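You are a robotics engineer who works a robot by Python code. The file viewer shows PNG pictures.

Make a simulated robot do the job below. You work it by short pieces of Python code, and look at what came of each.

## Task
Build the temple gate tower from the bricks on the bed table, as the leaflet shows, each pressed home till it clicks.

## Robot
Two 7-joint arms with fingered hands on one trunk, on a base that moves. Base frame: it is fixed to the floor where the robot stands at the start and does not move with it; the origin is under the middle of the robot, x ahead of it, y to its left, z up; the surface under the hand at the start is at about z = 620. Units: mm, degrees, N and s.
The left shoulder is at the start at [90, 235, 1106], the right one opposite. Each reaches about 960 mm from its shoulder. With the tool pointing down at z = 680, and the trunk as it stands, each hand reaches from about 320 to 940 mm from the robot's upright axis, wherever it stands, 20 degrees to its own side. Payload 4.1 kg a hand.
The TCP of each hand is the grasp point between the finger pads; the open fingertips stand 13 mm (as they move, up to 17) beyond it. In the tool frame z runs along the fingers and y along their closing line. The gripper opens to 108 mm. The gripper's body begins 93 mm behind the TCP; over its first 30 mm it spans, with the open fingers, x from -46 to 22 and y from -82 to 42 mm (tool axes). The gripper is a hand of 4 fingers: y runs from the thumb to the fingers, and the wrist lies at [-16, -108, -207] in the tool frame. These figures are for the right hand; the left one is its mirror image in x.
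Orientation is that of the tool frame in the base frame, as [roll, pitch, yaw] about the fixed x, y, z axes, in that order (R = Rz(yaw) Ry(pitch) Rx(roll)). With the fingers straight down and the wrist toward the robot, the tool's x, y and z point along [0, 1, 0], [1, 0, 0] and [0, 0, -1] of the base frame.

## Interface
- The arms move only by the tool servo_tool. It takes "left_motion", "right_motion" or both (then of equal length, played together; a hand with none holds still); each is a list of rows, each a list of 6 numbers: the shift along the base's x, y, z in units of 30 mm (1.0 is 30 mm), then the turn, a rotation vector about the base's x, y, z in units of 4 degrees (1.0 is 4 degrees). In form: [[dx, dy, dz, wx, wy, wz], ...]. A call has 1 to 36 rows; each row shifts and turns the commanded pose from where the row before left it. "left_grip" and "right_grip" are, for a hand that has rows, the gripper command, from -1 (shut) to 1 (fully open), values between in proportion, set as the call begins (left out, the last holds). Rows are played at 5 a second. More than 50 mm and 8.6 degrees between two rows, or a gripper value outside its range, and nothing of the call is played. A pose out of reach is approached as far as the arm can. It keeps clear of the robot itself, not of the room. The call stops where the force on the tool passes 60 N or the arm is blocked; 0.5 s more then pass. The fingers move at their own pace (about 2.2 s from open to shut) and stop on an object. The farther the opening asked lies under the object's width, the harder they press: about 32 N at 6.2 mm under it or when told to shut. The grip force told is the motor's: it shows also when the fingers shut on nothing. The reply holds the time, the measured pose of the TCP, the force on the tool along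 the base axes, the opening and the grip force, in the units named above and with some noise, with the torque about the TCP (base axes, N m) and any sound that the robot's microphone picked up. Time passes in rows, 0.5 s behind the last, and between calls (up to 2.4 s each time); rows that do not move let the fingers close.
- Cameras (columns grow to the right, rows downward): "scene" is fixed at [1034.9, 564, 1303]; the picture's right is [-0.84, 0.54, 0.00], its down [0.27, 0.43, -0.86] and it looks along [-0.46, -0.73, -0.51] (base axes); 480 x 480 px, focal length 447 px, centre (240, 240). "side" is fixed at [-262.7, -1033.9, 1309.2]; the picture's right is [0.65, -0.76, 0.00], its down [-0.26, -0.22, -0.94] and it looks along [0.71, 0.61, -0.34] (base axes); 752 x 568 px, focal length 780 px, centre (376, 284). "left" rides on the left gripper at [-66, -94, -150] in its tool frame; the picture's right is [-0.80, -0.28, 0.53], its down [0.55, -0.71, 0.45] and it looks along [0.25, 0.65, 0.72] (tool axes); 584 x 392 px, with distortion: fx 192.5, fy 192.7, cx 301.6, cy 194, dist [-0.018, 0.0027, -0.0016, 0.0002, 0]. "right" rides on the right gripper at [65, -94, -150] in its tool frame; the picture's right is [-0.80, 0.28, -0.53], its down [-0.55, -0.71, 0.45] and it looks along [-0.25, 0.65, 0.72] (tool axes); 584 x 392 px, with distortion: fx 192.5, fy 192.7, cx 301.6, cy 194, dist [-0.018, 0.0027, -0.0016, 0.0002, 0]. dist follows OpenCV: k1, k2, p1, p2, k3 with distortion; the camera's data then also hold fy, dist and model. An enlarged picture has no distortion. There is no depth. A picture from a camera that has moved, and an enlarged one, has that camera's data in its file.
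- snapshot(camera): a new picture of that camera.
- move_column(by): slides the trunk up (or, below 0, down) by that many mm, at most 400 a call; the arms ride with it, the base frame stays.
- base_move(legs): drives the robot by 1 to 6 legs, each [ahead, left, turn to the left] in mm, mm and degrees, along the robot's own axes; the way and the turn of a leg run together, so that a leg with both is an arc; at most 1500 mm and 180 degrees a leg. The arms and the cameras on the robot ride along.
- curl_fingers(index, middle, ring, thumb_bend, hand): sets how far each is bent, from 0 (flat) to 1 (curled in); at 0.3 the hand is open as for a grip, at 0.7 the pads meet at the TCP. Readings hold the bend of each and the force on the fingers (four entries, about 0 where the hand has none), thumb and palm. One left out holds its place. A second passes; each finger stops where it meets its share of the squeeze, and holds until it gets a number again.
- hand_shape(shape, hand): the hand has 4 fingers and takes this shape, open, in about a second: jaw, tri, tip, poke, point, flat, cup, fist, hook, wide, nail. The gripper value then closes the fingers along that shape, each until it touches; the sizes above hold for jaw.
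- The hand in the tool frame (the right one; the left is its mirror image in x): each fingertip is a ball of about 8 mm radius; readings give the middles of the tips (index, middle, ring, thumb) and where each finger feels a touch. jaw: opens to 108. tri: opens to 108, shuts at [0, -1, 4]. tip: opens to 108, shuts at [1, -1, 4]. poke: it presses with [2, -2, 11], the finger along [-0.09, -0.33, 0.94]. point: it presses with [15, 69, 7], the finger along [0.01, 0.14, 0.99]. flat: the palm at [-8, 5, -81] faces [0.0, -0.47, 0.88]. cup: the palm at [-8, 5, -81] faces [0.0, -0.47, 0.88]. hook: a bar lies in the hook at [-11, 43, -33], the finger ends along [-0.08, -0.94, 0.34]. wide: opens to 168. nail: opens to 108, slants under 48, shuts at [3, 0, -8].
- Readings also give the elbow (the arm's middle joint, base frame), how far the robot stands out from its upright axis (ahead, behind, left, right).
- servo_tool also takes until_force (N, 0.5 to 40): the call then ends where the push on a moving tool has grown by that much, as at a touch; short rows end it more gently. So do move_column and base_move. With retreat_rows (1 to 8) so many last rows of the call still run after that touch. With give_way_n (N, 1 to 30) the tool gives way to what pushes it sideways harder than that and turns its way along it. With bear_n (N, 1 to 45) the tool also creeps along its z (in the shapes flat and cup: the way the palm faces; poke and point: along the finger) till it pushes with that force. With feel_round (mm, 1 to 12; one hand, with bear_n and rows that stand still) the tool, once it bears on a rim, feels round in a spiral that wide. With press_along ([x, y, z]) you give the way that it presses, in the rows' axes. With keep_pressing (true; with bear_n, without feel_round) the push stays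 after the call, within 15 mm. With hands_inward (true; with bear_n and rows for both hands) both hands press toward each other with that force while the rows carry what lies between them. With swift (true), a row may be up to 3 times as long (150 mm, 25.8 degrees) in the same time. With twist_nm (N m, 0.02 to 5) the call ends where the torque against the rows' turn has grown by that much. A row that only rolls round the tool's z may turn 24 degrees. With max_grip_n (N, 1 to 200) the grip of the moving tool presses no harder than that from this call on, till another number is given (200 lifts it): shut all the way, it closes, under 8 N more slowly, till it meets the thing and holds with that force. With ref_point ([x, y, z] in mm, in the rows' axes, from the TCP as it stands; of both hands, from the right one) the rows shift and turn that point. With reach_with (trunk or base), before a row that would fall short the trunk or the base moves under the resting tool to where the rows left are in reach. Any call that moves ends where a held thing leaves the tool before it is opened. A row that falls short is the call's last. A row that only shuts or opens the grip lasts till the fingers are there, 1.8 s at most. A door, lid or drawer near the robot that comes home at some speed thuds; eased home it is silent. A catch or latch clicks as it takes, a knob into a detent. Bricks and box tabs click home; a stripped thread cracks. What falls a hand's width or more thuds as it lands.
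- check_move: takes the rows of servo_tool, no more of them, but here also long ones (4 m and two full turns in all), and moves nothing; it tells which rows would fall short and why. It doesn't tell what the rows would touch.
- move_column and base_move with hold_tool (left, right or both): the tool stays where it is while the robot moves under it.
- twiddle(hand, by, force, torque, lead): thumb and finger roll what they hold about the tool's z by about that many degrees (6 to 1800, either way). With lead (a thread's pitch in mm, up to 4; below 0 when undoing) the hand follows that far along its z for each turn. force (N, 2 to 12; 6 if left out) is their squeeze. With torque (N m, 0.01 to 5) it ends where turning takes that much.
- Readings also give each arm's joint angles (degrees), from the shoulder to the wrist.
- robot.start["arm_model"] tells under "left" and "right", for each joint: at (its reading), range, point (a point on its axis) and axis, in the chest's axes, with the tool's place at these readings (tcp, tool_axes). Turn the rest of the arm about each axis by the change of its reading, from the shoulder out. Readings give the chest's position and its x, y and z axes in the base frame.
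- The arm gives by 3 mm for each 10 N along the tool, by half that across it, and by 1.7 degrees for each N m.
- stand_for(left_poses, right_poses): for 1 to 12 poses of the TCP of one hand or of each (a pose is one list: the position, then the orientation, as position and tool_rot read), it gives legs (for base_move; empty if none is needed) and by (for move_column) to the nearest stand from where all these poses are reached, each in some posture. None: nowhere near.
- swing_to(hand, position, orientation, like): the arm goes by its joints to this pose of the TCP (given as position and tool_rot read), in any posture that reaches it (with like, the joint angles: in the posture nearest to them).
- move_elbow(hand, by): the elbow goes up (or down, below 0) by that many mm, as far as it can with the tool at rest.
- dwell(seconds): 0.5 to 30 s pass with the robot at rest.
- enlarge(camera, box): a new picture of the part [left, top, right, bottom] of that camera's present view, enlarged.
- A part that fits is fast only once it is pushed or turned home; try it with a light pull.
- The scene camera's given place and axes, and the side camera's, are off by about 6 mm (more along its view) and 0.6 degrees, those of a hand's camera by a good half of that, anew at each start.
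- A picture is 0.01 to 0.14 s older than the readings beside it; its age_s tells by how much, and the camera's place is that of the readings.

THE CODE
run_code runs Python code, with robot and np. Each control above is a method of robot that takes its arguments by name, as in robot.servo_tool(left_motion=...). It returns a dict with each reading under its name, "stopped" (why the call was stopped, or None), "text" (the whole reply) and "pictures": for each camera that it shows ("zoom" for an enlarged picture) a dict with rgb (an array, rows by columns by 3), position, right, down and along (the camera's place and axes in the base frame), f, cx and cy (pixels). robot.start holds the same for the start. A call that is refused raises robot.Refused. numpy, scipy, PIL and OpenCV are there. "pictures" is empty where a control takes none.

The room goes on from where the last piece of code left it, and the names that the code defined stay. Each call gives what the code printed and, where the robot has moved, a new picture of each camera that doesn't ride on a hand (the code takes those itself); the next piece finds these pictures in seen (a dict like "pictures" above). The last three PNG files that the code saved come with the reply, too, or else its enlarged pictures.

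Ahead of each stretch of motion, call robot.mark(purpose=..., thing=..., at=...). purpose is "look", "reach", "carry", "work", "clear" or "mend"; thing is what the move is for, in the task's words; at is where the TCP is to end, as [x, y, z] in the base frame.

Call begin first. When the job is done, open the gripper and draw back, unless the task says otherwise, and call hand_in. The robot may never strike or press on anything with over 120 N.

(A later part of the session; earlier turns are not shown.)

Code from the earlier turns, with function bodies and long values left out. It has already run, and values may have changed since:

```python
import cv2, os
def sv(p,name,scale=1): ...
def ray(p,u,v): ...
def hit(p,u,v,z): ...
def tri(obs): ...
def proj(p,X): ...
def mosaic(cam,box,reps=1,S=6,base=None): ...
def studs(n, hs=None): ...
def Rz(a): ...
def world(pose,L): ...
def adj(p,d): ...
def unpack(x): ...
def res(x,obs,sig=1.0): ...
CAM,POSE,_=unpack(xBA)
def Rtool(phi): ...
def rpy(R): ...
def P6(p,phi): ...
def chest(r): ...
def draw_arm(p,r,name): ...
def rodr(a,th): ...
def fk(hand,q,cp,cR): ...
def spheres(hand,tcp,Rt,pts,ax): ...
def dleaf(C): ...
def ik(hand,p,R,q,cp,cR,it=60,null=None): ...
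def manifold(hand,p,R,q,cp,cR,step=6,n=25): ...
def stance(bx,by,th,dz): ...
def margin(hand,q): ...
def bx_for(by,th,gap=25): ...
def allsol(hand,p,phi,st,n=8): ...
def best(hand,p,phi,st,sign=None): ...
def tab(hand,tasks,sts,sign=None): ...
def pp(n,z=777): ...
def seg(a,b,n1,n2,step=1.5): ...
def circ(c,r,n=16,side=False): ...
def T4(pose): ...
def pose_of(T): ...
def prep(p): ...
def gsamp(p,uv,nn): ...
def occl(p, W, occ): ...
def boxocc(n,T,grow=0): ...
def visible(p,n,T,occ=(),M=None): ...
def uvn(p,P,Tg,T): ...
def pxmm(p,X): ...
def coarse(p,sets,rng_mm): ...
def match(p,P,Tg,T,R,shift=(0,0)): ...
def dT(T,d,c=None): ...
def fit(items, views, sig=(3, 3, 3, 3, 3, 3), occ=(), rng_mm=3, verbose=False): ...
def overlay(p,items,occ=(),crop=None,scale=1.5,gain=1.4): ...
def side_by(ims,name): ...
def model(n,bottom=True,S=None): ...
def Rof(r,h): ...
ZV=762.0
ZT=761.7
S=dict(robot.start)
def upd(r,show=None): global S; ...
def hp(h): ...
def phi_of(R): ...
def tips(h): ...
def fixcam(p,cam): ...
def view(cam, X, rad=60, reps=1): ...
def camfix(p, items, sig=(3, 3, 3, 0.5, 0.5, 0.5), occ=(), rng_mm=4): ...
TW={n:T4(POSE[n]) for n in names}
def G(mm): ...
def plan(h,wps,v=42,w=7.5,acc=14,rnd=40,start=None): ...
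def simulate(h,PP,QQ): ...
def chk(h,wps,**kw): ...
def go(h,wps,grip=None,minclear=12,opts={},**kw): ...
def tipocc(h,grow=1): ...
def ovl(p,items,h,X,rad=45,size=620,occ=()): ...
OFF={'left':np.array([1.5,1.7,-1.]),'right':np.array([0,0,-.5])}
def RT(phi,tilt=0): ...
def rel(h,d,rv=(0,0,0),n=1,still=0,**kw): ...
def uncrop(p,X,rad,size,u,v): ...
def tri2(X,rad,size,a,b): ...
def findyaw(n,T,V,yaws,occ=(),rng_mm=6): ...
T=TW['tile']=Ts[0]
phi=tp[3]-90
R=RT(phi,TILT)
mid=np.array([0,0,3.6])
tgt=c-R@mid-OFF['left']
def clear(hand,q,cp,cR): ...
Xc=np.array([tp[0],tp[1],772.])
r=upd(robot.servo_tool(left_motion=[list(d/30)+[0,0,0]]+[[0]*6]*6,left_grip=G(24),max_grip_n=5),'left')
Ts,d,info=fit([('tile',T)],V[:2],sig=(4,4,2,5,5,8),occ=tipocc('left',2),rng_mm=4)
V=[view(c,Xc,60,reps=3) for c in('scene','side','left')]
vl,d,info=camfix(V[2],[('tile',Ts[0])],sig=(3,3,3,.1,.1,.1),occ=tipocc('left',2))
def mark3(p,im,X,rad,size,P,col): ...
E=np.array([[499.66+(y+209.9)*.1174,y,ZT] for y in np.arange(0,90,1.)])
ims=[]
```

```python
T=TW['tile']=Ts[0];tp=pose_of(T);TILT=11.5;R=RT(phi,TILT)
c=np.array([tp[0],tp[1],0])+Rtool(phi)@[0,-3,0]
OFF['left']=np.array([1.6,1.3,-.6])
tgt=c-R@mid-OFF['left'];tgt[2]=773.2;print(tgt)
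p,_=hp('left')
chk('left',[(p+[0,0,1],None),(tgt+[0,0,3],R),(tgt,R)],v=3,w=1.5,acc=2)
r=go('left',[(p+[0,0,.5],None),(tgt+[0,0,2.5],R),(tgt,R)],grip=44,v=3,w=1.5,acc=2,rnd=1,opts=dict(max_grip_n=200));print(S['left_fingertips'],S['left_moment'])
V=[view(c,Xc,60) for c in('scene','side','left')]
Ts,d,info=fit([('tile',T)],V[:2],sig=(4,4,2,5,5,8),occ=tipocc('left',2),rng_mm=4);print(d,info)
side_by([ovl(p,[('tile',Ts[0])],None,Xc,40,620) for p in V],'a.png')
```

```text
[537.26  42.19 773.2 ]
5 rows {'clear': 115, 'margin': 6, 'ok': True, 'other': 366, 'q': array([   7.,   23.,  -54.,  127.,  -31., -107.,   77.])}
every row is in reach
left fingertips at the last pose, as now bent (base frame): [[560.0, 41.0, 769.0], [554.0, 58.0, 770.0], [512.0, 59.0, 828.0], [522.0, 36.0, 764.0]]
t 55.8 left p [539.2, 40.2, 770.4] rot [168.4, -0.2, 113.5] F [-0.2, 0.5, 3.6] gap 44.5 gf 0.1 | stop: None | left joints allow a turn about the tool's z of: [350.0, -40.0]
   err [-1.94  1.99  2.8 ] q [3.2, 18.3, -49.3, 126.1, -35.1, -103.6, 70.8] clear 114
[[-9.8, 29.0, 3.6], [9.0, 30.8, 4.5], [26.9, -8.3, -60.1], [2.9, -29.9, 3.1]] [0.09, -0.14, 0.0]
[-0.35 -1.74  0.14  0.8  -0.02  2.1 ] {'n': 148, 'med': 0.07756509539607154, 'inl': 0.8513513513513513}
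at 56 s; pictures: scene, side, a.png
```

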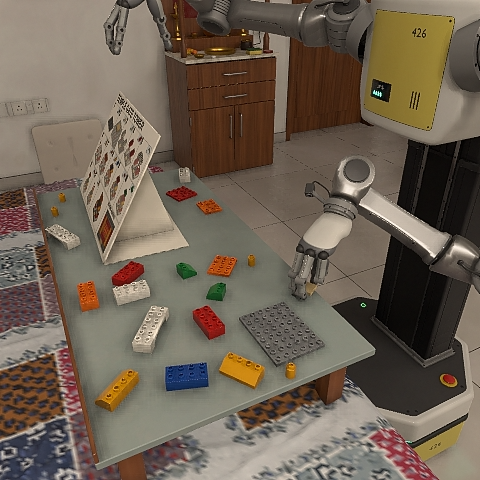

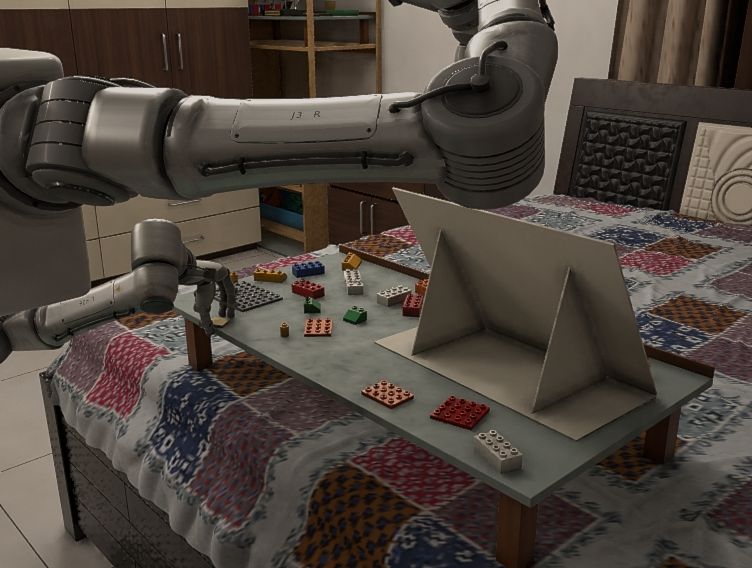

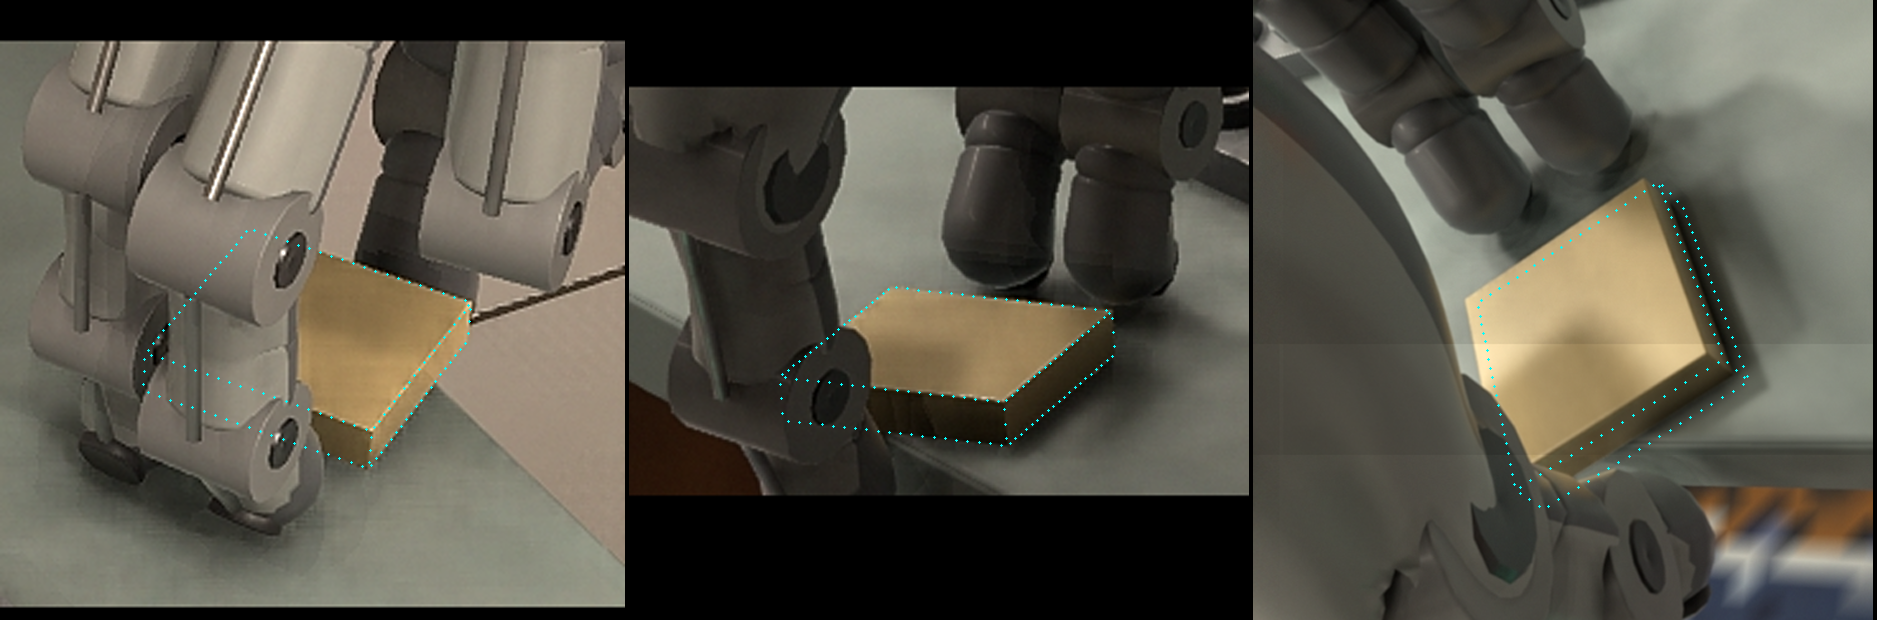

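```python
T=TW['tile']=Ts[0]
d=Rtool(phi)@[1.5,-6,0]+[0,0,1.9];rv=Rtool(phi)@[1.0,0,0]+[0,0,1.2]
r=rel('left',d,rv,n=2)
r=upd(robot.servo_tool(left_motion=[[0]*6]*6,left_grip=G(28.5),max_grip_n=2.5),'left');print(S['left_fingertips'],S['left_moment'],S['left_finger forces'],r.get('left_touch'),S['left_mean force'])
V=[view(c,Xc,60) for c in('scene','side','left')]
T0=T.copy();T0[:3,3]+=Rtool(phi)@[0,-6,0]
Ts,d,info=fit([('tile',T0)],V[:2],sig=(4,4,2,5,5,8),occ=tipocc('left',2),rng_mm=4);print(pose_of(Ts[0]),d,info)
side_by([ovl(p,[('tile',Ts[0])],None,Xc-[5,0,0],36,620) for p in V],'a.png')
```

```text
t 56.7 left p [534.0, 40.7, 771.7] rot [169.8, -0.1, 114.5] F [0.2, -0.1, 1.2] gap 43.8 gf 0.1 | stop: None | left joints allow a turn about the tool's z of: [360.0, -40.0]
t 58.6 left p [532.8, 40.3, 773.0] rot [169.8, -0.2, 114.5] F [-0.3, -1.1, 5.3] gap 31.9 gf 2.8 | stop: None | left joints allow a turn about the tool's z of: [360.0, -40.0]
[[-8.6, 23.1, 4.7], [9.3, 21.9, 4.1], [27.3, -6.8, -64.3], [0.9, -22.1, 2.6]] [0.09, -0.11, 0.01] [0.0, 0.0, 0.1, 0.1, 0.0, 0.0] None [0.25, -0.11, 3.61]
[537.56  42.36 762.01 115.55] [ 1.14  1.51 -0.1  -0.62  0.13  0.2 ] {'n': 91, 'med': 0.08388790168016817, 'inl': 0.8297872340425532}
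at 59 s; pictures: scene, side, a.png
```

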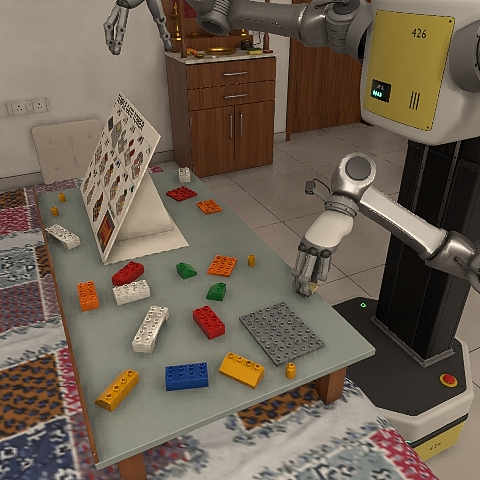

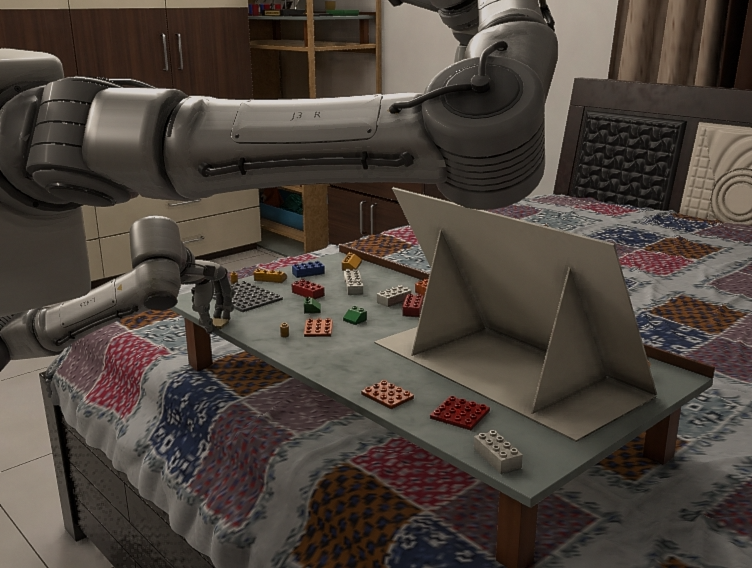

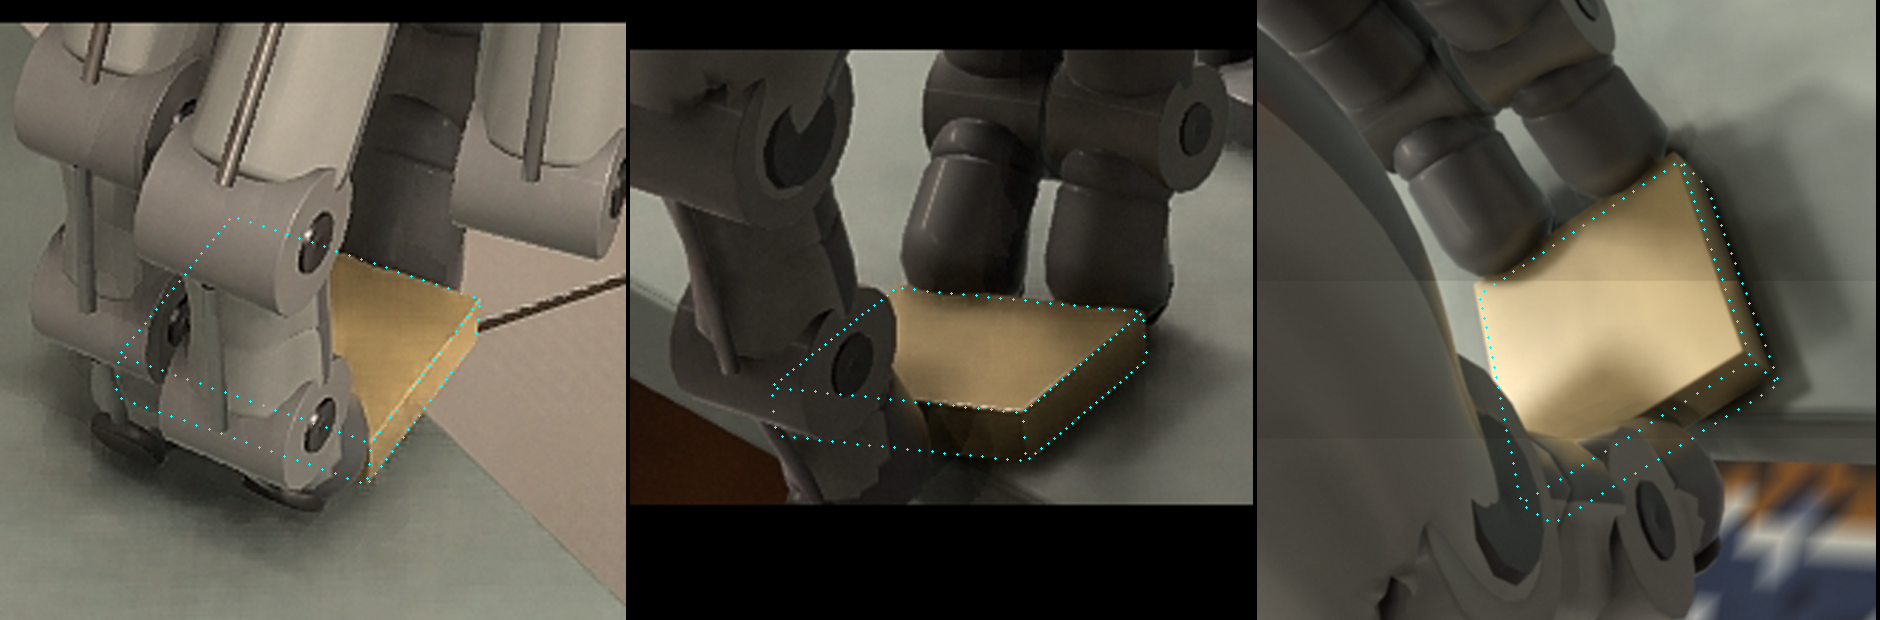

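```python
robot.mark(purpose='carry',thing='tan tile',at=[625,116,795])
r=rel('left',[0,0,6.5],n=3);print(S['left_fingertips'],S['left_moment'],S['left_finger forces'],r.get('left_touch'))
V=[view(c,Xc,60) for c in('scene','side','left')]
T0=Ts[0].copy();T0[2,3]+=3
Ts,d,info=fit([('tile',T0)],V[:2],sig=(4,4,4,8,8,8),occ=tipocc('left',2),rng_mm=4);print(pose_of(Ts[0]),d,info)
side_by([ovl(p,[('tile',Ts[0])],None,Xc-[5,0,0],36,620) for p in V],'a.png')
```

```text
t 60.1 left p [533.3, 39.9, 778.2] rot [169.7, -0.1, 114.5] F [0.1, -0.2, 0.3] gap 27.6 gf 0.0 | stop: stopped in row 3 (left hand): the held thing left the tool; the commanded pose is now the measured one | left joints allow a turn about the tool's z of: [360.0, -40.0] stopped in row 3 (left hand): the held thing left the tool; the commanded pose is now the measured one
[[-8.5, 22.1, 3.8], [9.3, 21.9, 4.1], [27.2, -8.0, -59.1], [0.3, -22.5, 3.7]] [0.03, 0.01, 0.0] [0.0, 0.0, 0.0, 0.0, 0.0, 0.1] None
[540.06  44.53 762.04 114.74] [ 2.5   2.17 -2.97  0.34  0.07 -0.81] {'n': 118, 'med': 0.07793838124107569, 'inl': 0.8305084745762712}
at 60 s; pictures: scene, side, a.png
```

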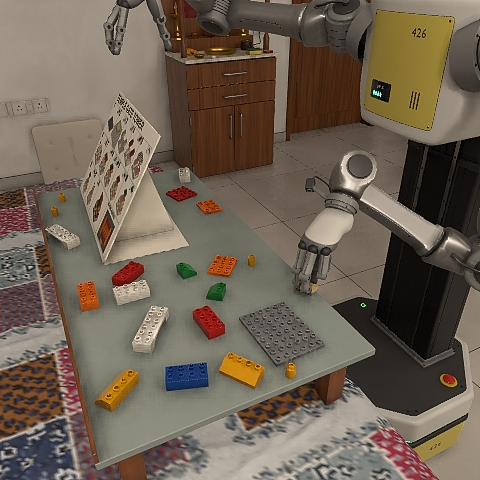

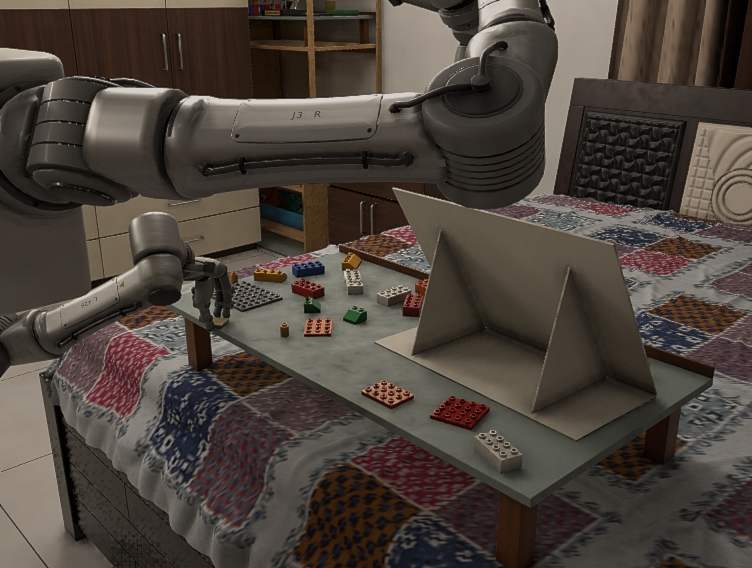

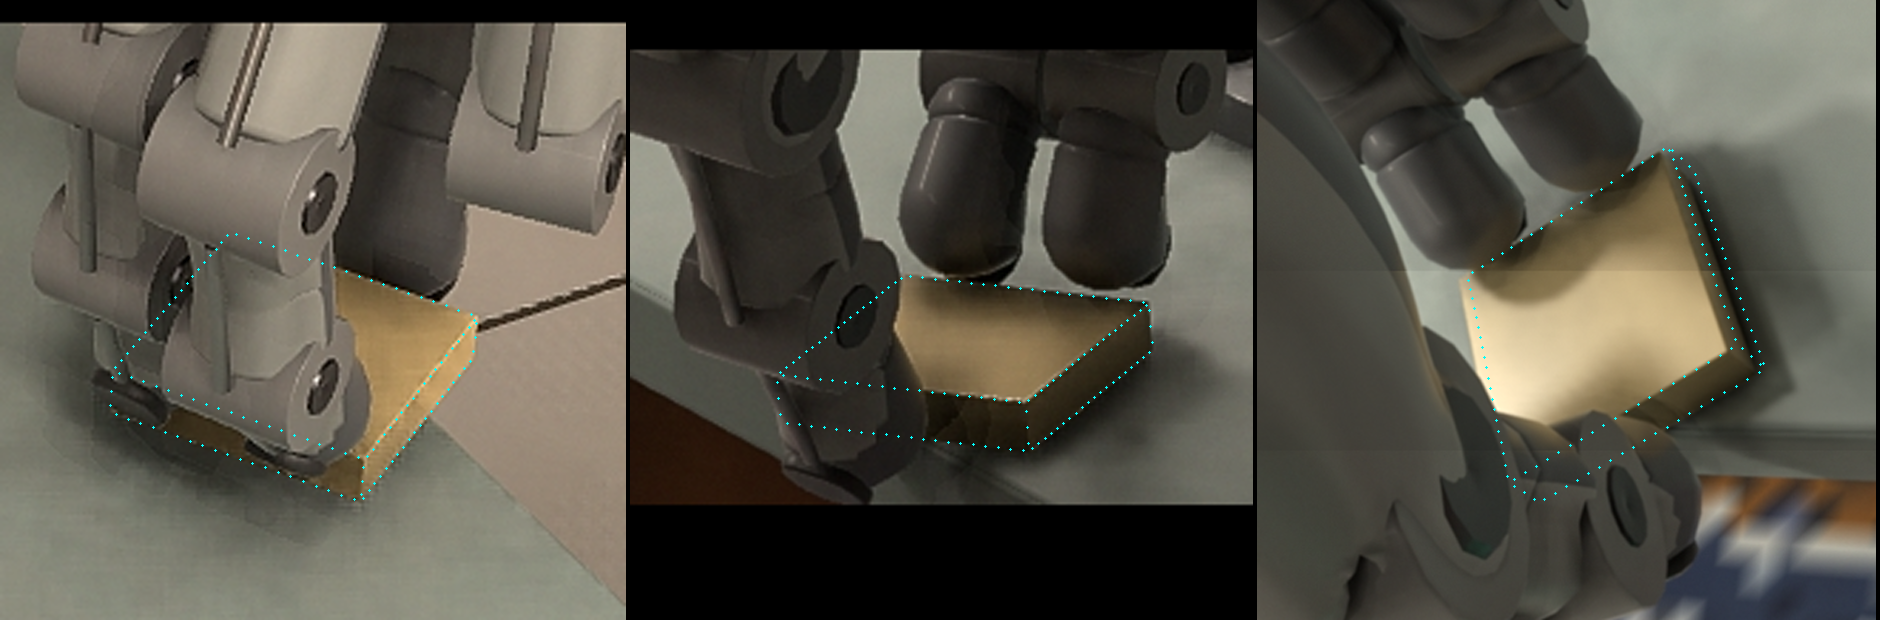

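```python
TW['tile']=T4([*Ts[0][:2,3],ZV,pose_of(Ts[0])[3]])
OFF['right']=np.array([1.,1.,-.6])
wp=POSE['whB'];ph=wp[3];g=np.array([wp[0],wp[1],ZT+14.5+4.6])-OFF['right']
robot.mark(purpose='reach',thing='white 2x4 brick',at=list(g))
path=[((530,-540,1130),RT(25)),((g[0],g[1],930),RT(ph)),(g+[0,0,28],RT(ph))]
chk('right',path)
upd(robot.hand_shape(shape='tri',hand='right'),'right')
r=go('right',path,grip=80,rnd=70);print(S['right_fingertips'])
Xw=np.array([wp[0],wp[1],790.]);V=[view(c,Xw,70) for c in('scene','side','right')]
q,d,info=camfix(V[2],[('whB',TW['whB'])],sig=(3,3,3,.2,.2,.2),occ=tipocc('right',2));print(d,info)
side_by([ovl(p,[('whB',TW['whB'])],'right',Xw,60,620) for p in V],'a.png')
```

```text
16 rows {'clear': 46, 'margin': 2, 'ok': False, 'other': 356, 'q': array([  14.,   55.,    1.,   74.,  -90.,   89., -170.])}
right hand would fall short: row 5, 6, 7, 8, 9, 10, 11, 12, 14 (row 5: joint 7 at its end (1 is at the shoulder); short by 18.0 mm and 6.0 degrees; another posture of the arm reaches the last pose; with reach_with the robot looks for a place from which the rows are in reach)
right fingertips at the last pose, as now bent (base frame): [[506.0, -524.0, 806.0], [523.0, -531.0, 806.0], [540.0, -539.0, 810.0], [469.0, -642.0, 808.0]]
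t 61.0 right p [628.2, -456.0, 1159.9] rot [-179.9, 0.0, 83.2] F [0.3, -0.1, 0.0] gap 105.4 gf 0.1 | stop: None | 
t 63.3 right p [562.2, -511.6, 1138.7] rot [179.9, 0.0, 104.4] F [-0.1, 0.9, -0.6] gap 81.6 gf 0.0 | stop: None | right hand out of reach, approached as far as the arm can: row 5 (row 5: joint 7 at its end (1 is at the shoulder); short by 21.0 mm and 5.0 degrees) right joints allow a turn about the tool's z of: [350.0, 0.0]
   err [ -72.38  -73.13 -329.3 ] q [41.2, 85.1, -9.8, 103.9, -87.6, 81.4, -172.2] clear 175
[[9.0, 47.8, 4.1], [-8.8, 47.3, 4.6], [-27.2, -6.1, -59.4], [-4.4, -46.4, 2.3]]
[ 0.15 -1.91  1.31 -0.14 -0.09  0.06] {'n': 442, 'med': 0.08736382069824561, 'inl': 0.9260089686098655}
at 63 s; pictures: scene, side, a.png
```

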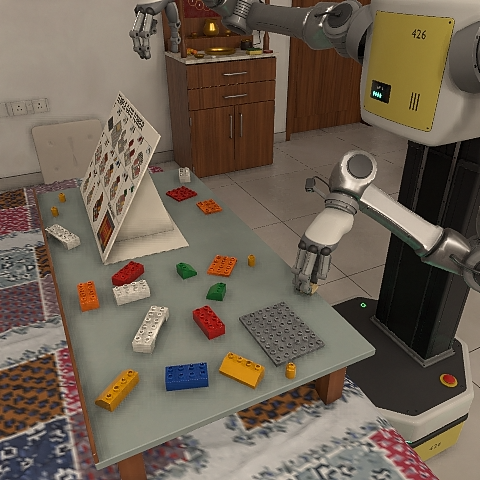

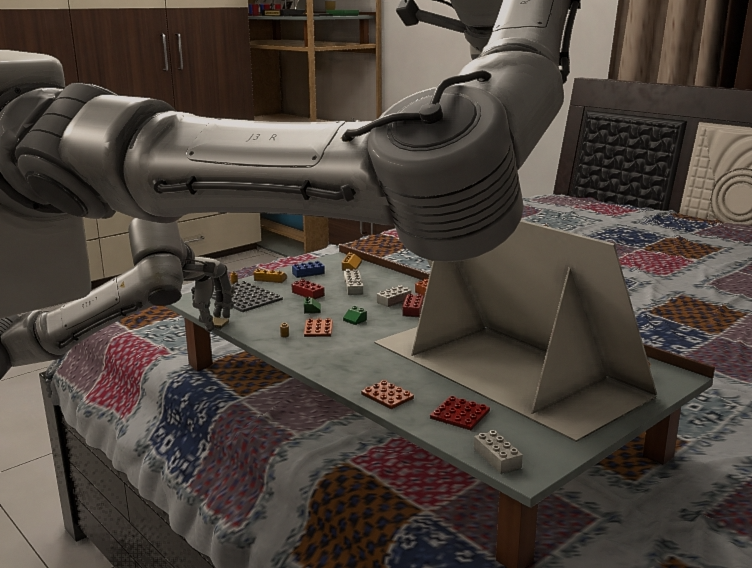

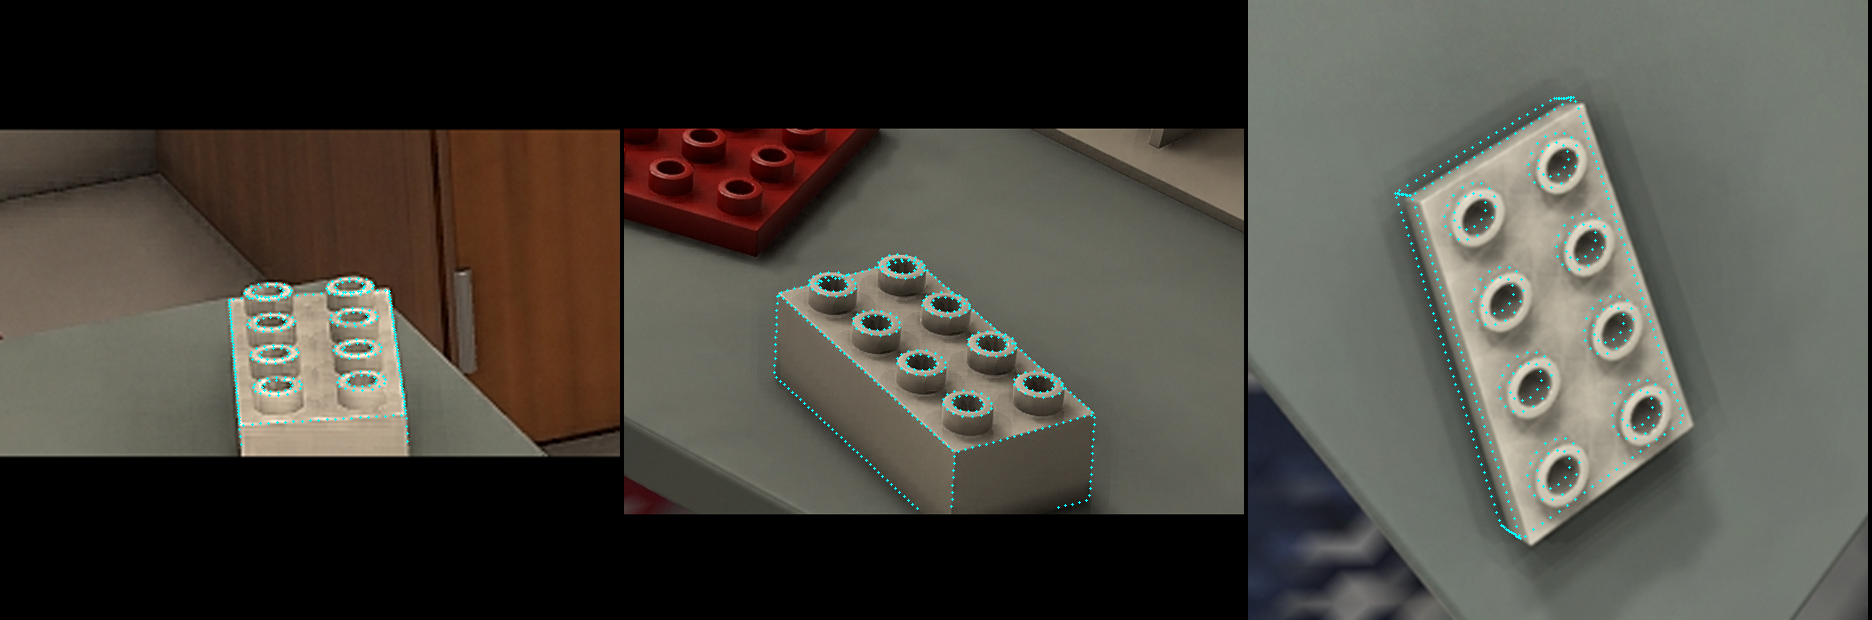

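```python
def st_now():
    cp,cR=chest(S);x,y,th=S['robot x, y, heading'];return (x,y,th,cp[2]-1093)
def showsol(hand,p,phi,st):
    cp,cR=stance(*st)
    for M in allsol(hand,p,phi,st,n=14):
        print(' branch',len(M))
        for q in M[::max(1,len(M)//6)]:
            print('   ',q.round(),'elbow',fk(hand,q,cp,cR)[2][3].round(),'clear',round(clear(hand,q,cp,cR)))
print(st_now())
print('whB');showsol('right',g,ph,st_now())
print('place');showsol('right',(656,66,790),-5,st_now())
print('archB');showsol('right',(895,-416,780),16,(35,-330,38,40))
```

```text
(69.7, -76.5, -6.8, np.float64(76.90000000000009))
whB
 branch 27
    [  83.   86. -122.  100.  158.  -33.  -97.] elbow [ 253. -678. 1258.] clear 88
    [ 66.  90. -99. 104. 141. -35. -84.] elbow [ 217. -693. 1229.] clear 88
    [ 46.  91. -74. 105. 130. -40. -75.] elbow [ 188. -701. 1198.] clear 88
    [ 25.  88. -48. 106. 120. -46. -68.] elbow [ 161. -705. 1157.] clear 88
    [  9.  79. -23. 106. 108. -58. -61.] elbow [ 132. -698. 1091.] clear 88
    [  2.  63.  -3. 106.  94. -76. -57.] elbow [ 117. -664.  995.] clear 88
    [  4.  44.  13. 106.  81. -98. -58.] elbow [ 140. -595.  902.] clear 88
 branch 32
    [  85.   85. -144.   97.    8.   33.   44.] elbow [ 251. -679. 1255.] clear 88
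    [  65.   89. -116.   93.  -13.   36.   62.] elbow [ 214. -695. 1218.] clear 88
    [ 42.  89. -85.  90. -30.  42.  75.] elbow [ 184. -702. 1179.] clear 88
    [ 21.  84. -53.  86. -47.  50.  87.] elbow [ 156. -702. 1127.] clear 88
    [  7.  72. -22.  83. -68.  65.  96.] elbow [ 133. -686. 1048.] clear 88
    [  4.  54.   4.  82. -91.  86. 100.] elbow [ 134. -636.  950.] clear 88
    [   9.   35.   28.   84. -114.  108.   96.] elbow [ 176. -559.  874.] clear 88
place
 branch 19
    [  62.   -1.  -59.   76. -161.   90. -107.] elbow [ 464. -266.  995.] clear 121
    [  73.    2.  -73.   73. -147.   83.  -95.] elbow [ 493. -265. 1059.] clear 121
    [  85.    2.  -87.   71. -133.   74.  -85.] elbow [ 507. -246. 1124.] clear 121
    [  96.   -0. -102.   69. -119.   64.  -78.] elbow [ 505. -212. 1184.] clear 121
    [ 107.   -5. -117.   68. -105.   52.  -72.] elbow [ 487. -167. 1232.] clear 121
    [ 117.  -12. -131.   67.  -89.   39.  -70.] elbow [ 458. -119. 1262.] clear 121
    [ 124.  -18. -143.   67.  -71.   28.  -73.] elbow [ 425.  -76. 1275.] clear 121
 branch 24
    [ 35. -21. -47.  75. -18. -90.  57.] elbow [ 328. -170.  885.] clear 113
    [ 47.  -9. -63.  80.   2. -94.  75.] elbow [ 395. -231.  915.] clear 99
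    [ 62.  -0. -79.  85.  22. -91.  94.] elbow [ 458. -269.  983.] clear 121
    [ 78.   3. -96.  88.  39. -81. 111.] elbow [ 501. -269. 1080.] clear 121
    [  96.    1. -113.   90.   52.  -65.  127.] elbow [ 509. -227. 1182.] clear 121
    [ 113.   -7. -130.   91.   62.  -46.  141.] elbow [ 477. -152. 1258.] clear 121
archB
 branch 23
    [  15.   57.    5.   77. -134.   66. -167.] elbow [ 525. -652.  947.] clear -37
    [  18.   68.  -12.   75. -124.   56. -158.] elbow [ 542. -676. 1008.] clear -42
    [  26.   77.  -32.   75. -115.   47. -151.] elbow [ 558. -680. 1064.] clear -17
    [  37.   82.  -53.   75. -109.   39. -146.] elbow [ 570. -673. 1109.] clear 15
    [  50.   85.  -74.   75. -104.   32. -143.] elbow [ 580. -659. 1145.] clear 23
    [  65.   85.  -96.   75.  -99.   26. -140.] elbow [ 589. -641. 1175.] clear 23
    [  78.   84. -117.   74.  -93.   19. -138.] elbow [ 597. -618. 1203.] clear 23
    [  89.   79. -137.   74.  -82.   11. -140.] elbow [ 605. -588. 1228.] clear 23
 branch 42
    [ 64.   7.  87.  80. -32. -75. -50.] elbow [ 531. -257.  975.] clear -34
    [ 38.  13.  48.  85.  -5. -86. -20.] elbow [ 496. -370.  860.] clear -41
    [ 19.  35.  14.  90.  22. -81.  14.] elbow [ 494. -548.  854.] clear -39
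    [ 15.  65. -19.  94.  41. -60.  45.] elbow [ 529. -676.  981.] clear -45
    [ 36.  84. -64.  95.  45. -39.  69.] elbow [ 565. -681. 1112.] clear -24
    [  68.   87. -111.   94.   37.  -25.   91.] elbow [ 586. -646. 1184.] clear -16
 branch 1
    [  21.   33.   36.   81. -158.   81.  170.] elbow [ 498. -544.  856.] clear -31
at 63 s; pictures: none, as the robot has not moved
```

```python
def bestq(hand,p,phi,st,sign):
    b=best(hand,p,phi,st,sign);return '--' if b is None else 'cl %d mg %d q%s'%(b[2],b[3],b[1].round())
st=st_now()
for nm,p,phs in[('whB',pp('whB',780),(65,-25,-115)),('orB',pp('orB',776),(84,-96)),('redP',pp('redP',776),(9,99,-81)),('orA',pp('orA',776),(42,-138)),('plate',(660,114,830),(-5,85,-95))]:
    for f in phs: print(nm,f,'  +:',bestq('right',p,f,st,1),'  -:',bestq('right',p,f,st,-1))
sts=[(bx_for(by,th),by,th,dz) for th in(20,38,55) for by in(-250,-350,-450) for dz in(40,140)]
TB=[('archB',pp('archB',780),16),('r3 30',pp('r3',780),30),('r3 70',pp('r3',780),70),('r4 70',pp('r4',780),70),('r4 -20',pp('r4',780),-20),('pl-5',(660,114,830),-5),('top40',(660,114,920),40)]
print('minus');tab('right',TB,sts,-1)
print('plus');tab('right',TB,sts,1)
```

```text
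whB 65   +: cl 86 mg 48 q[  7.  71. -20.  83. -70.  66.  97.]   -: cl 86 mg 37 q[  3.  68.  -8. 106.  98. -70. -58.]
whB -25   +: cl 104 mg 24 q[   2.   80.  -19.  116. -139.   57. -119.]   -: cl 104 mg 19 q[  8.   1.  27. 124.   2. -95.  -7.]
whB -115   +: cl 43 mg 10 q[  47.   71.  -64.  100. -122.  104.  -32.]   -: cl 56 mg 11 q[  27.  -12.   34.   99.  -61. -102.   66.]
orB 84   +: cl 78 mg 45 q[ 56.  71. -88.  99. -55.  39. 100.]   -: cl 78 mg 25 q[  83.   69. -114.  118.  121.  -21.  -60.]
orB -96   +: cl 62 mg 19 q[  97.   37. -127.  103.  -95.   74.   -8.]   -: --
redP 9   +: cl 57 mg 17 q[  20.   74.  -37.  109. -124.   44. -155.]   -: cl 57 mg 19 q[  8.  65. -33. 125.  34. -56.  39.]
redP 99   +: cl 15 mg 26 q[ 28.  56. -29.  75. -81.  88.  82.]   -: --
redP -81   +: cl 53 mg 14 q[  56.   62.  -73.  107. -133.  100.  -47.]   -: cl 78 mg 15 q[ 62.  64. -95. 124.  47. -97. 157.]
orA 42   +: cl 70 mg 20 q[ 103.   24. -124.   96. -143.   19.  -87.]   -: cl 86 mg 34 q[ 63.  37. -88. 110.  33. -49.  56.]
orA -138   +: cl 62 mg 16 q[  94.   -0. -130.   41.  -44.   92.   -5.]   -: cl 102 mg 14 q[  88.    5. -100.   63.  112.  -98. -157.]
plate -5   +: cl 160 mg 19 q[  87.   -3.  -81.   64. -132.   78.  -91.]   -: cl 156 mg 21 q[ 87.  -2. -96.  83.  47. -79. 112.]
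plate 85   +: cl 99 mg 24 q[  99.    5. -122.   63.   -7.   24.  110.]   -: cl 128 mg 31 q[ 90.   8. -94.  78.  98. -32.  -9.]
plate -95   +: --   -: --
minus
                             archB   r3 30   r3 70   r4 70  r4 -20    pl-5   top40
[  28. -250.   20.   40.]       7-     28-     23-     25-      7-    120-    162-
[  28. -250.   20.  140.]      20-     28-      --      --      7-     94-    166-
[  15. -350.   20.   40.]      -6-     28-     33-     38-    -30-      --    107-
[  15. -350.   20.  140.]      13-     28-      --     38-      7-      --     85-
[   2. -450.   20.   40.]     -16-      1-     40-     38-    -18-      --      --
[   2. -450.   20.  140.]     -15-     28-      --     38-    -30-      --      --
[  48. -250.   38.   40.]      16-     28-      --     38-    -38-    127-    144-
[  48. -250.   38.  140.]      23-     28-     56-     38-      7-    135-    154-
[  35. -350.   38.   40.]      22-      5-     56-     38-    -30-    144-    151-
[  35. -350.   38.  140.]      23-      6-     56-     38-      7-    135-    159-
[  22. -450.   38.   40.]       3-     28-     56-     38-      7-      --    151-
[  22. -450.   38.  140.]      22-     28-     56-     38-      7-      --    128-
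[  28. -250.   55.   40.]      23-     14-     54-     25-      7-     54-     98-
[  28. -250.   55.  140.]      23-     28-     41-      --      7-    121-    118-
[  15. -350.   55.   40.]      23-     28-     48-      --      7-     68-    150-
[  15. -350.   55.  140.]      23-     28-     56-     38-      7-    150-    158-
[   2. -450.   55.   40.]       6-     28-     56-     38-      7-    156-    152-
[   2. -450.   55.  140.]      23-     28-     56-     38-      7-    149-    167-
plus
                             archB   r3 30   r3 70   r4 70  r4 -20    pl-5   top40
[  28. -250.   20.   40.]      23+      --     -2+     23+      7+    112+    171+
[  28. -250.   20.  140.]       --      0+      --      --      7+     86+    160+
[  15. -350.   20.   40.]      22+     28+     19+     38+      7+      --     84+
[  15. -350.   20.  140.]      22+     21+      --     38+      7+      --     62+
[   2. -450.   20.   40.]      22+     28+     39+      --      7+      --      --
[   2. -450.   20.  140.]      16+     28+      --     38+      7+      --      --
[  48. -250.   38.   40.]      23+      5+     38+     38+      7+    148+    163+
[  48. -250.   38.  140.]      23+    -13+     48+     34+      7+    161+    177+
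[  35. -350.   38.   40.]      23+     28+     54+     38+      7+    149+    160+
[  35. -350.   38.  140.]      23+     28+     56+     38+      7+    125+    183+
[  22. -450.   38.   40.]      23+     28+     56+     38+      7+      --     94+
[  22. -450.   38.  140.]      23+     28+     56+      --      7+      --     62+
[  28. -250.   55.   40.]      23+      --     38+     20+      --    142+    159+
[  28. -250.   55.  140.]      22+      2+     28+      --      --    161+    162+
[  15. -350.   55.   40.]      23+     22+     51+     39+      7+    140+    165+
[  15. -350.   55.  140.]      23+     28+     56+      --      7+    161+    186+
[   2. -450.   55.   40.]      23+     28+     56+      --      7+    113+    161+
[   2. -450.   55.  140.]      23+     28+     56+     38+      7+    102+    181+
at 63 s; pictures: none, as the robot has not moved
```

```python
def swingsim(h,q1,n=30):
    cp,cR=chest(S);q0=np.array(S[h+'_joint angles']);out=[]
    for f in np.linspace(0,1,n):
        q=q0+(q1-q0)*f;tcp,Rt,pts,ax=fk(h,q,cp,cR);T_=np.array([[0,60,10],[0,-60,10],[0,60,-40]])@Rt.T+tcp
        out.append((min(clear(h,q,cp,cR),dleaf(T_).min()-15),*tcp))
    return np.array(out)
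cp,cR=chest(S)
for goal in[(470,-610,1080),(450,-620,1000),(489,-585,900),(430,-640,1120)]:
    for M in allsol('right',goal,ph,st_now(),n=12):
        for q in M[::5]:
            if q[5]<0 and margin('right',q)>10:
                o=swingsim('right',q);a=o[0,1:];b=o[-1,1:];u=(b-a)/np.linalg.norm(b-a);dv=o[:,1:]-a;t_=np.clip(dv@u,0,np.linalg.norm(b-a));dev=np.linalg.norm(dv-t_[:,None]*u,axis=1).max()
                print(goal,q.round(),'clear',round(o[:,0].min()),'dev',round(dev),'zmin',round(o[:,3].min()),'xmax',round(o[:,1].max()))
```

```text
(470, -610, 1080) [-26. 110.  32. 103. 143. -72. -62.] clear 67 dev 388 zmin 1078 xmax 643
(470, -610, 1080) [  1. 101.  14. 106. 134. -78. -54.] clear 63 dev 388 zmin 1078 xmax 658
(470, -610, 1080) [  14.   76.   23.  109.  117. -102.  -38.] clear 71 dev 420 zmin 1078 xmax 651
(470, -610, 1080) [ 114.  111. -109.  108.  139.  -71.  -61.] clear 66 dev 389 zmin 1078 xmax 715
(470, -610, 1080) [ 83. 111. -77. 108. 141. -71. -62.] clear 60 dev 378 zmin 1078 xmax 711
(470, -610, 1080) [ 51. 111. -45. 107. 143. -71. -62.] clear 57 dev 372 zmin 1078 xmax 698
(470, -610, 1080) [ 19. 111. -14. 106. 144. -71. -63.] clear 58 dev 373 zmin 1078 xmax 679
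(470, -610, 1080) [ -7. 120.   4. 102. 154. -66. -72.] clear 63 dev 373 zmin 1078 xmax 663
(450, -620, 1000) [ 12. 113. -21. 109. 146. -60. -73.] clear 23 dev 317 zmin 998 xmax 688
(450, -620, 1000) [ 44. 112. -52. 110. 143. -61. -71.] clear 10 dev 318 zmin 998 xmax 706
(450, -620, 1000) [ 76. 112. -84. 111. 141. -62. -71.] clear 9 dev 325 zmin 998 xmax 718
(450, -620, 1000) [ 108.  112. -115.  111.  138.  -62.  -70.] clear 19 dev 337 zmin 998 xmax 723
(489, -585, 900) [  88.  100. -109.  111.  139.  -45.  -74.] clear -12 dev 280 zmin 898 xmax 763
(489, -585, 900) [ 59. 101. -76. 112. 134. -48. -69.] clear -11 dev 274 zmin 898 xmax 746
(489, -585, 900) [ 30.  98. -42. 112. 128. -53. -64.] clear -10 dev 272 zmin 898 xmax 728
(489, -585, 900) [  7.  88. -11. 112. 116. -64. -55.] clear -7 dev 282 zmin 898 xmax 709
(489, -585, 900) [  5.  65.  10. 113. 100. -89. -47.] clear -5 dev 315 zmin 898 xmax 690
at 63 s; pictures: none, as the robot has not moved
```

```python
def bestc(hand,p,phi,st,cond):
    cp,cR=stance(*st);Q=[q for M in allsol(hand,p,phi,st,n=10) for q in M if cond(q)]
    if not Q: return '--'
    sc=[min(clear(hand,q,cp,cR),margin(hand,q)*4) for q in Q];q=Q[int(np.argmax(sc))];return 'cl %d mg %d %s'%(clear(hand,q,cp,cR),margin(hand,q),q.round())
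cond=lambda q:q[5]>0 and q[6]<30 and q[4]<20
for st in[(35,-350,38,140),(15,-350,55,140),(10,-450,45,140)]:
    print(st)
    for n in('r3','r4'):
        for f in(-100,-70,-40,-10,20,45,70): print('  ',n,f,bestc('right',pp(n,780),f,st,cond))
    for f in(-5,30,60): print('   top',f,bestc('right',(668,114,920),f,st,cond))
g2=g.copy()
chk('right',[((520,-560,1100),RT(-40)),((g[0],g[1],930),RT(ph-180)),(g,RT(ph-180))],rnd=70)
```

```text
(35, -350, 38, 140)
   r3 -100 cl 66 mg 33 [ 59.  62. -97.  35. -92.  80. -53.]
   r3 -70 cl 64 mg 39 [  47.   71.  -72.   57. -120.   75.  -64.]
   r3 -40 cl 35 mg 29 [  30.   75.  -49.   71. -134.   64.  -86.]
   r3 -10 cl 29 mg 9 [  78.   75. -137.   72. -124.   18.  -74.]
   r3 20 --
   r3 45 --
   r3 70 --
   r4 -100 cl 45 mg 26 [  37.   71.  -57.   51. -117.   88.  -51.]
   r4 -70 cl 43 mg 36 [  28.   77.  -51.   68. -127.   77.  -66.]
   r4 -40 cl 14 mg 23 [   5.   75.  -20.   78. -141.   66.  -93.]
   r4 -10 cl 8 mg 15 [  73.   85. -131.   79. -139.   18.  -68.]
   r4 20 --
   r4 45 --
   r4 70 --
   top -5 cl 194 mg 37 [  89.   15.  -91.   41. -115.   77.  -86.]
   top 30 cl 187 mg 48 [  91.   25.  -99.   57. -110.   53. -109.]
   top 60 cl 163 mg 20 [  89.   31. -102.   56.  -88.   33. -151.]
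(15, -350, 55, 140)
   r3 -100 cl 66 mg 36 [ 31.  79. -69.  39. -96.  79. -55.]
   r3 -70 cl 64 mg 47 [  15.   86.  -50.   59. -113.   68.  -65.]
   r3 -40 cl 35 mg 46 [   9.   92.  -54.   69. -118.   46.  -78.]
   r3 -10 cl 29 mg 17 [  61.   93. -130.   72. -132.   12.  -65.]
   r3 20 --
   r3 45 --
   r3 70 --
   r4 -100 cl 45 mg 38 [  10.   85.  -50.   50. -100.   76.  -53.]
   r4 -70 cl 43 mg 53 [   6.   93.  -56.   66. -106.   57.  -62.]
   r4 -40 cl 14 mg 26 [ -32.   73.   13.   75. -137.   59.  -96.]
   r4 -10 cl 8 mg 24 [ -42.   82.    3.   72. -119.   27. -121.]
   r4 20 --
   r4 45 --
   r4 70 --
   top -5 cl 217 mg 40 [  91.   41. -107.   63. -106.   72.  -73.]
   top 30 cl 197 mg 45 [  87.   52. -101.   75. -115.   54.  -98.]
   top 60 cl 193 mg 33 [  89.   56. -112.   73.  -95.   28. -138.]
(10, -450, 45, 140)
   r3 -100 cl 66 mg 23 [  63.   56. -123.   25.  -66.   78.  -55.]
   r3 -70 cl 64 mg 39 [  51.   69.  -79.   51. -113.   75.  -62.]
   r3 -40 cl 35 mg 26 [  28.   72.  -42.   67. -137.   70.  -85.]
   r3 -10 cl 29 mg 13 [  76.   76. -133.   70. -118.   23.  -77.]
   r3 20 cl 28 mg 9 [  77.   76. -137.   70. -148.    2.  -70.]
   r3 45 --
   r3 70 --
   r4 -100 cl 45 mg 26 [  41.   70.  -63.   47. -111.   89.  -47.]
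   r4 -70 cl 43 mg 34 [  30.   76.  -51.   65. -126.   80.  -62.]
   r4 -40 cl 14 mg 15 [   3.   68.   -8.   78. -148.   76.  -94.]
   r4 -10 cl 8 mg 7 [  78.   82. -140.   80. -137.   22.  -58.]
   r4 20 cl 7 mg 2 [  -2.   84.  -32.   70.  -91.   19. -169.]
   r4 45 --
   r4 70 --
   top -5 --
   top 30 cl 158 mg 27 [  78.   16.  -57.   29. -136.   60. -132.]
   top 60 --
24 rows {'clear': 40, 'margin': 2, 'ok': False, 'other': 350, 'q': array([  51.,   72.,  -69.,  100., -120.,  102.,  -31.])}
every row is in reach
right fingertips at the last pose, as now bent (base frame): [[478.0, -632.0, 777.0], [461.0, -624.0, 778.0], [468.0, -567.0, 842.0], [504.0, -539.0, 779.0]]
at 63 s; pictures: scene, side
```

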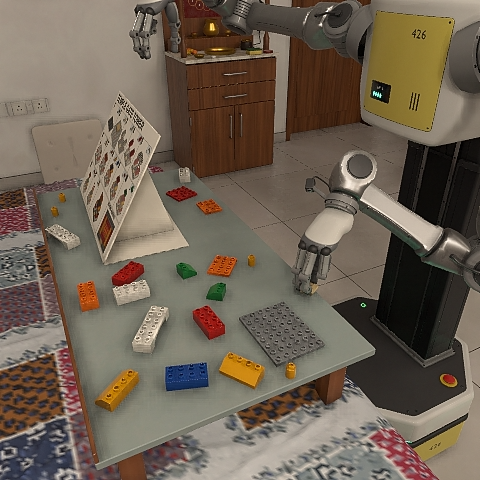

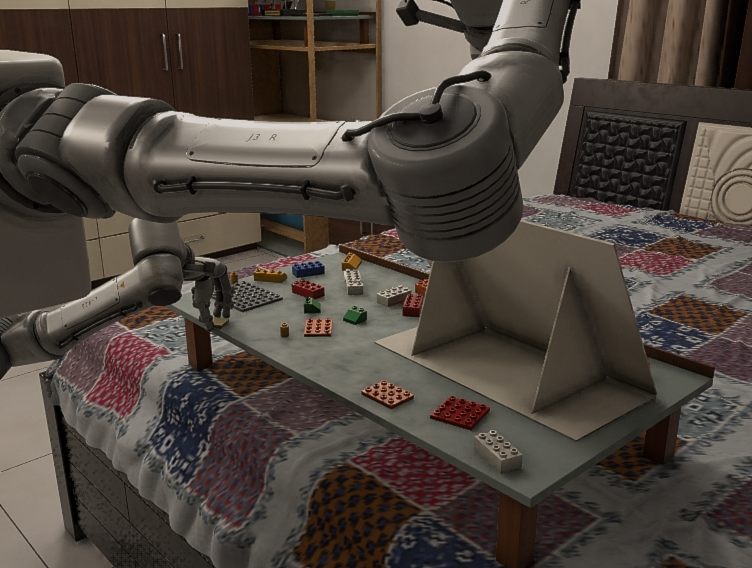

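```python
def go(h,wps,grip=None,minclear=12,opts={},**kw):
    rows,PP,QQ=plan(h,wps,**kw);sim=simulate(h,PP,QQ)
    if sim['clear']<minclear or sim['other']<20: raise Exception('too near '+str(sim))
    for i in range(0,len(rows),36):
        c=robot.check_move(**{h+'_motion':rows[i:i+36].tolist()})['text']
        if not c.startswith('every row'): raise Exception(c)
        a={h+'_motion':rows[i:i+36].tolist(),**opts}
        if grip is not None: a[h+'_grip']=G(grip)
        r=upd(robot.servo_tool(**a),h)
        if r['stopped']: break
    cp,cR=chest(S);print('   err',PP[-1]-hp(h)[0],'q',S[h+'_joint angles'],'clear',round(clear(h,np.array(S[h+'_joint angles']),cp,cR)),'sim',sim['clear'])
    return r
ph=wp[3]-180
path=[((495,-575,1050),RT(-20)),((g[0],g[1],890),RT(-80)),(g+[0,0,55],RT(ph)),(g+[0,0,26],RT(ph))]
chk('right',path,rnd=60)
robot.mark(purpose='reach',thing='white 2x4 brick',at=list(g))
r=go('right',path,grip=80,rnd=60);print(S['right_fingertips'])
Xw=np.array([wp[0],wp[1],785.]);V=[view(c,Xw,80) for c in('scene','side','right')]
q,d,info=camfix(V[2],[('whB',TW['whB'])],sig=(3,3,3,.2,.2,.2),occ=tipocc('right',2));print(d,info)
side_by([ovl(p,[('whB',TW['whB'])],'right',Xw,60,620) for p in V],'a.png')
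```

```text
21 rows {'clear': 48, 'margin': 2, 'ok': False, 'other': 355, 'q': array([  42.,   71.,  -54.,  103., -124.,  111.,  -36.])}
every row is in reach
right fingertips at the last pose, as now bent (base frame): [[478.0, -632.0, 803.0], [461.0, -624.0, 804.0], [468.0, -567.0, 868.0], [504.0, -539.0, 805.0]]
t 68.1 right p [488.9, -584.0, 808.8] rot [-179.8, 0.0, -24.6] F [0.7, 0.4, -0.1] gap 81.6 gf 0.1 | stop: None | right joints allow a turn about the tool's z of: [230.0, -110.0]
   err [ 0.92 -0.73 -1.4 ] q [42.7, 71.7, -54.6, 103.4, -123.2, 110.1, -34.8] clear 53 sim 48
[[9.0, 47.8, 4.1], [-8.8, 47.3, 4.6], [-27.5, -6.7, -58.3], [-4.4, -46.4, 2.3]]
[ 0.85 -2.29  5.26  0.04  0.14  0.02] {'n': 324, 'med': 0.09986425487509233, 'inl': 0.5545023696682464}
at 68 s; pictures: scene, side, a.png
```

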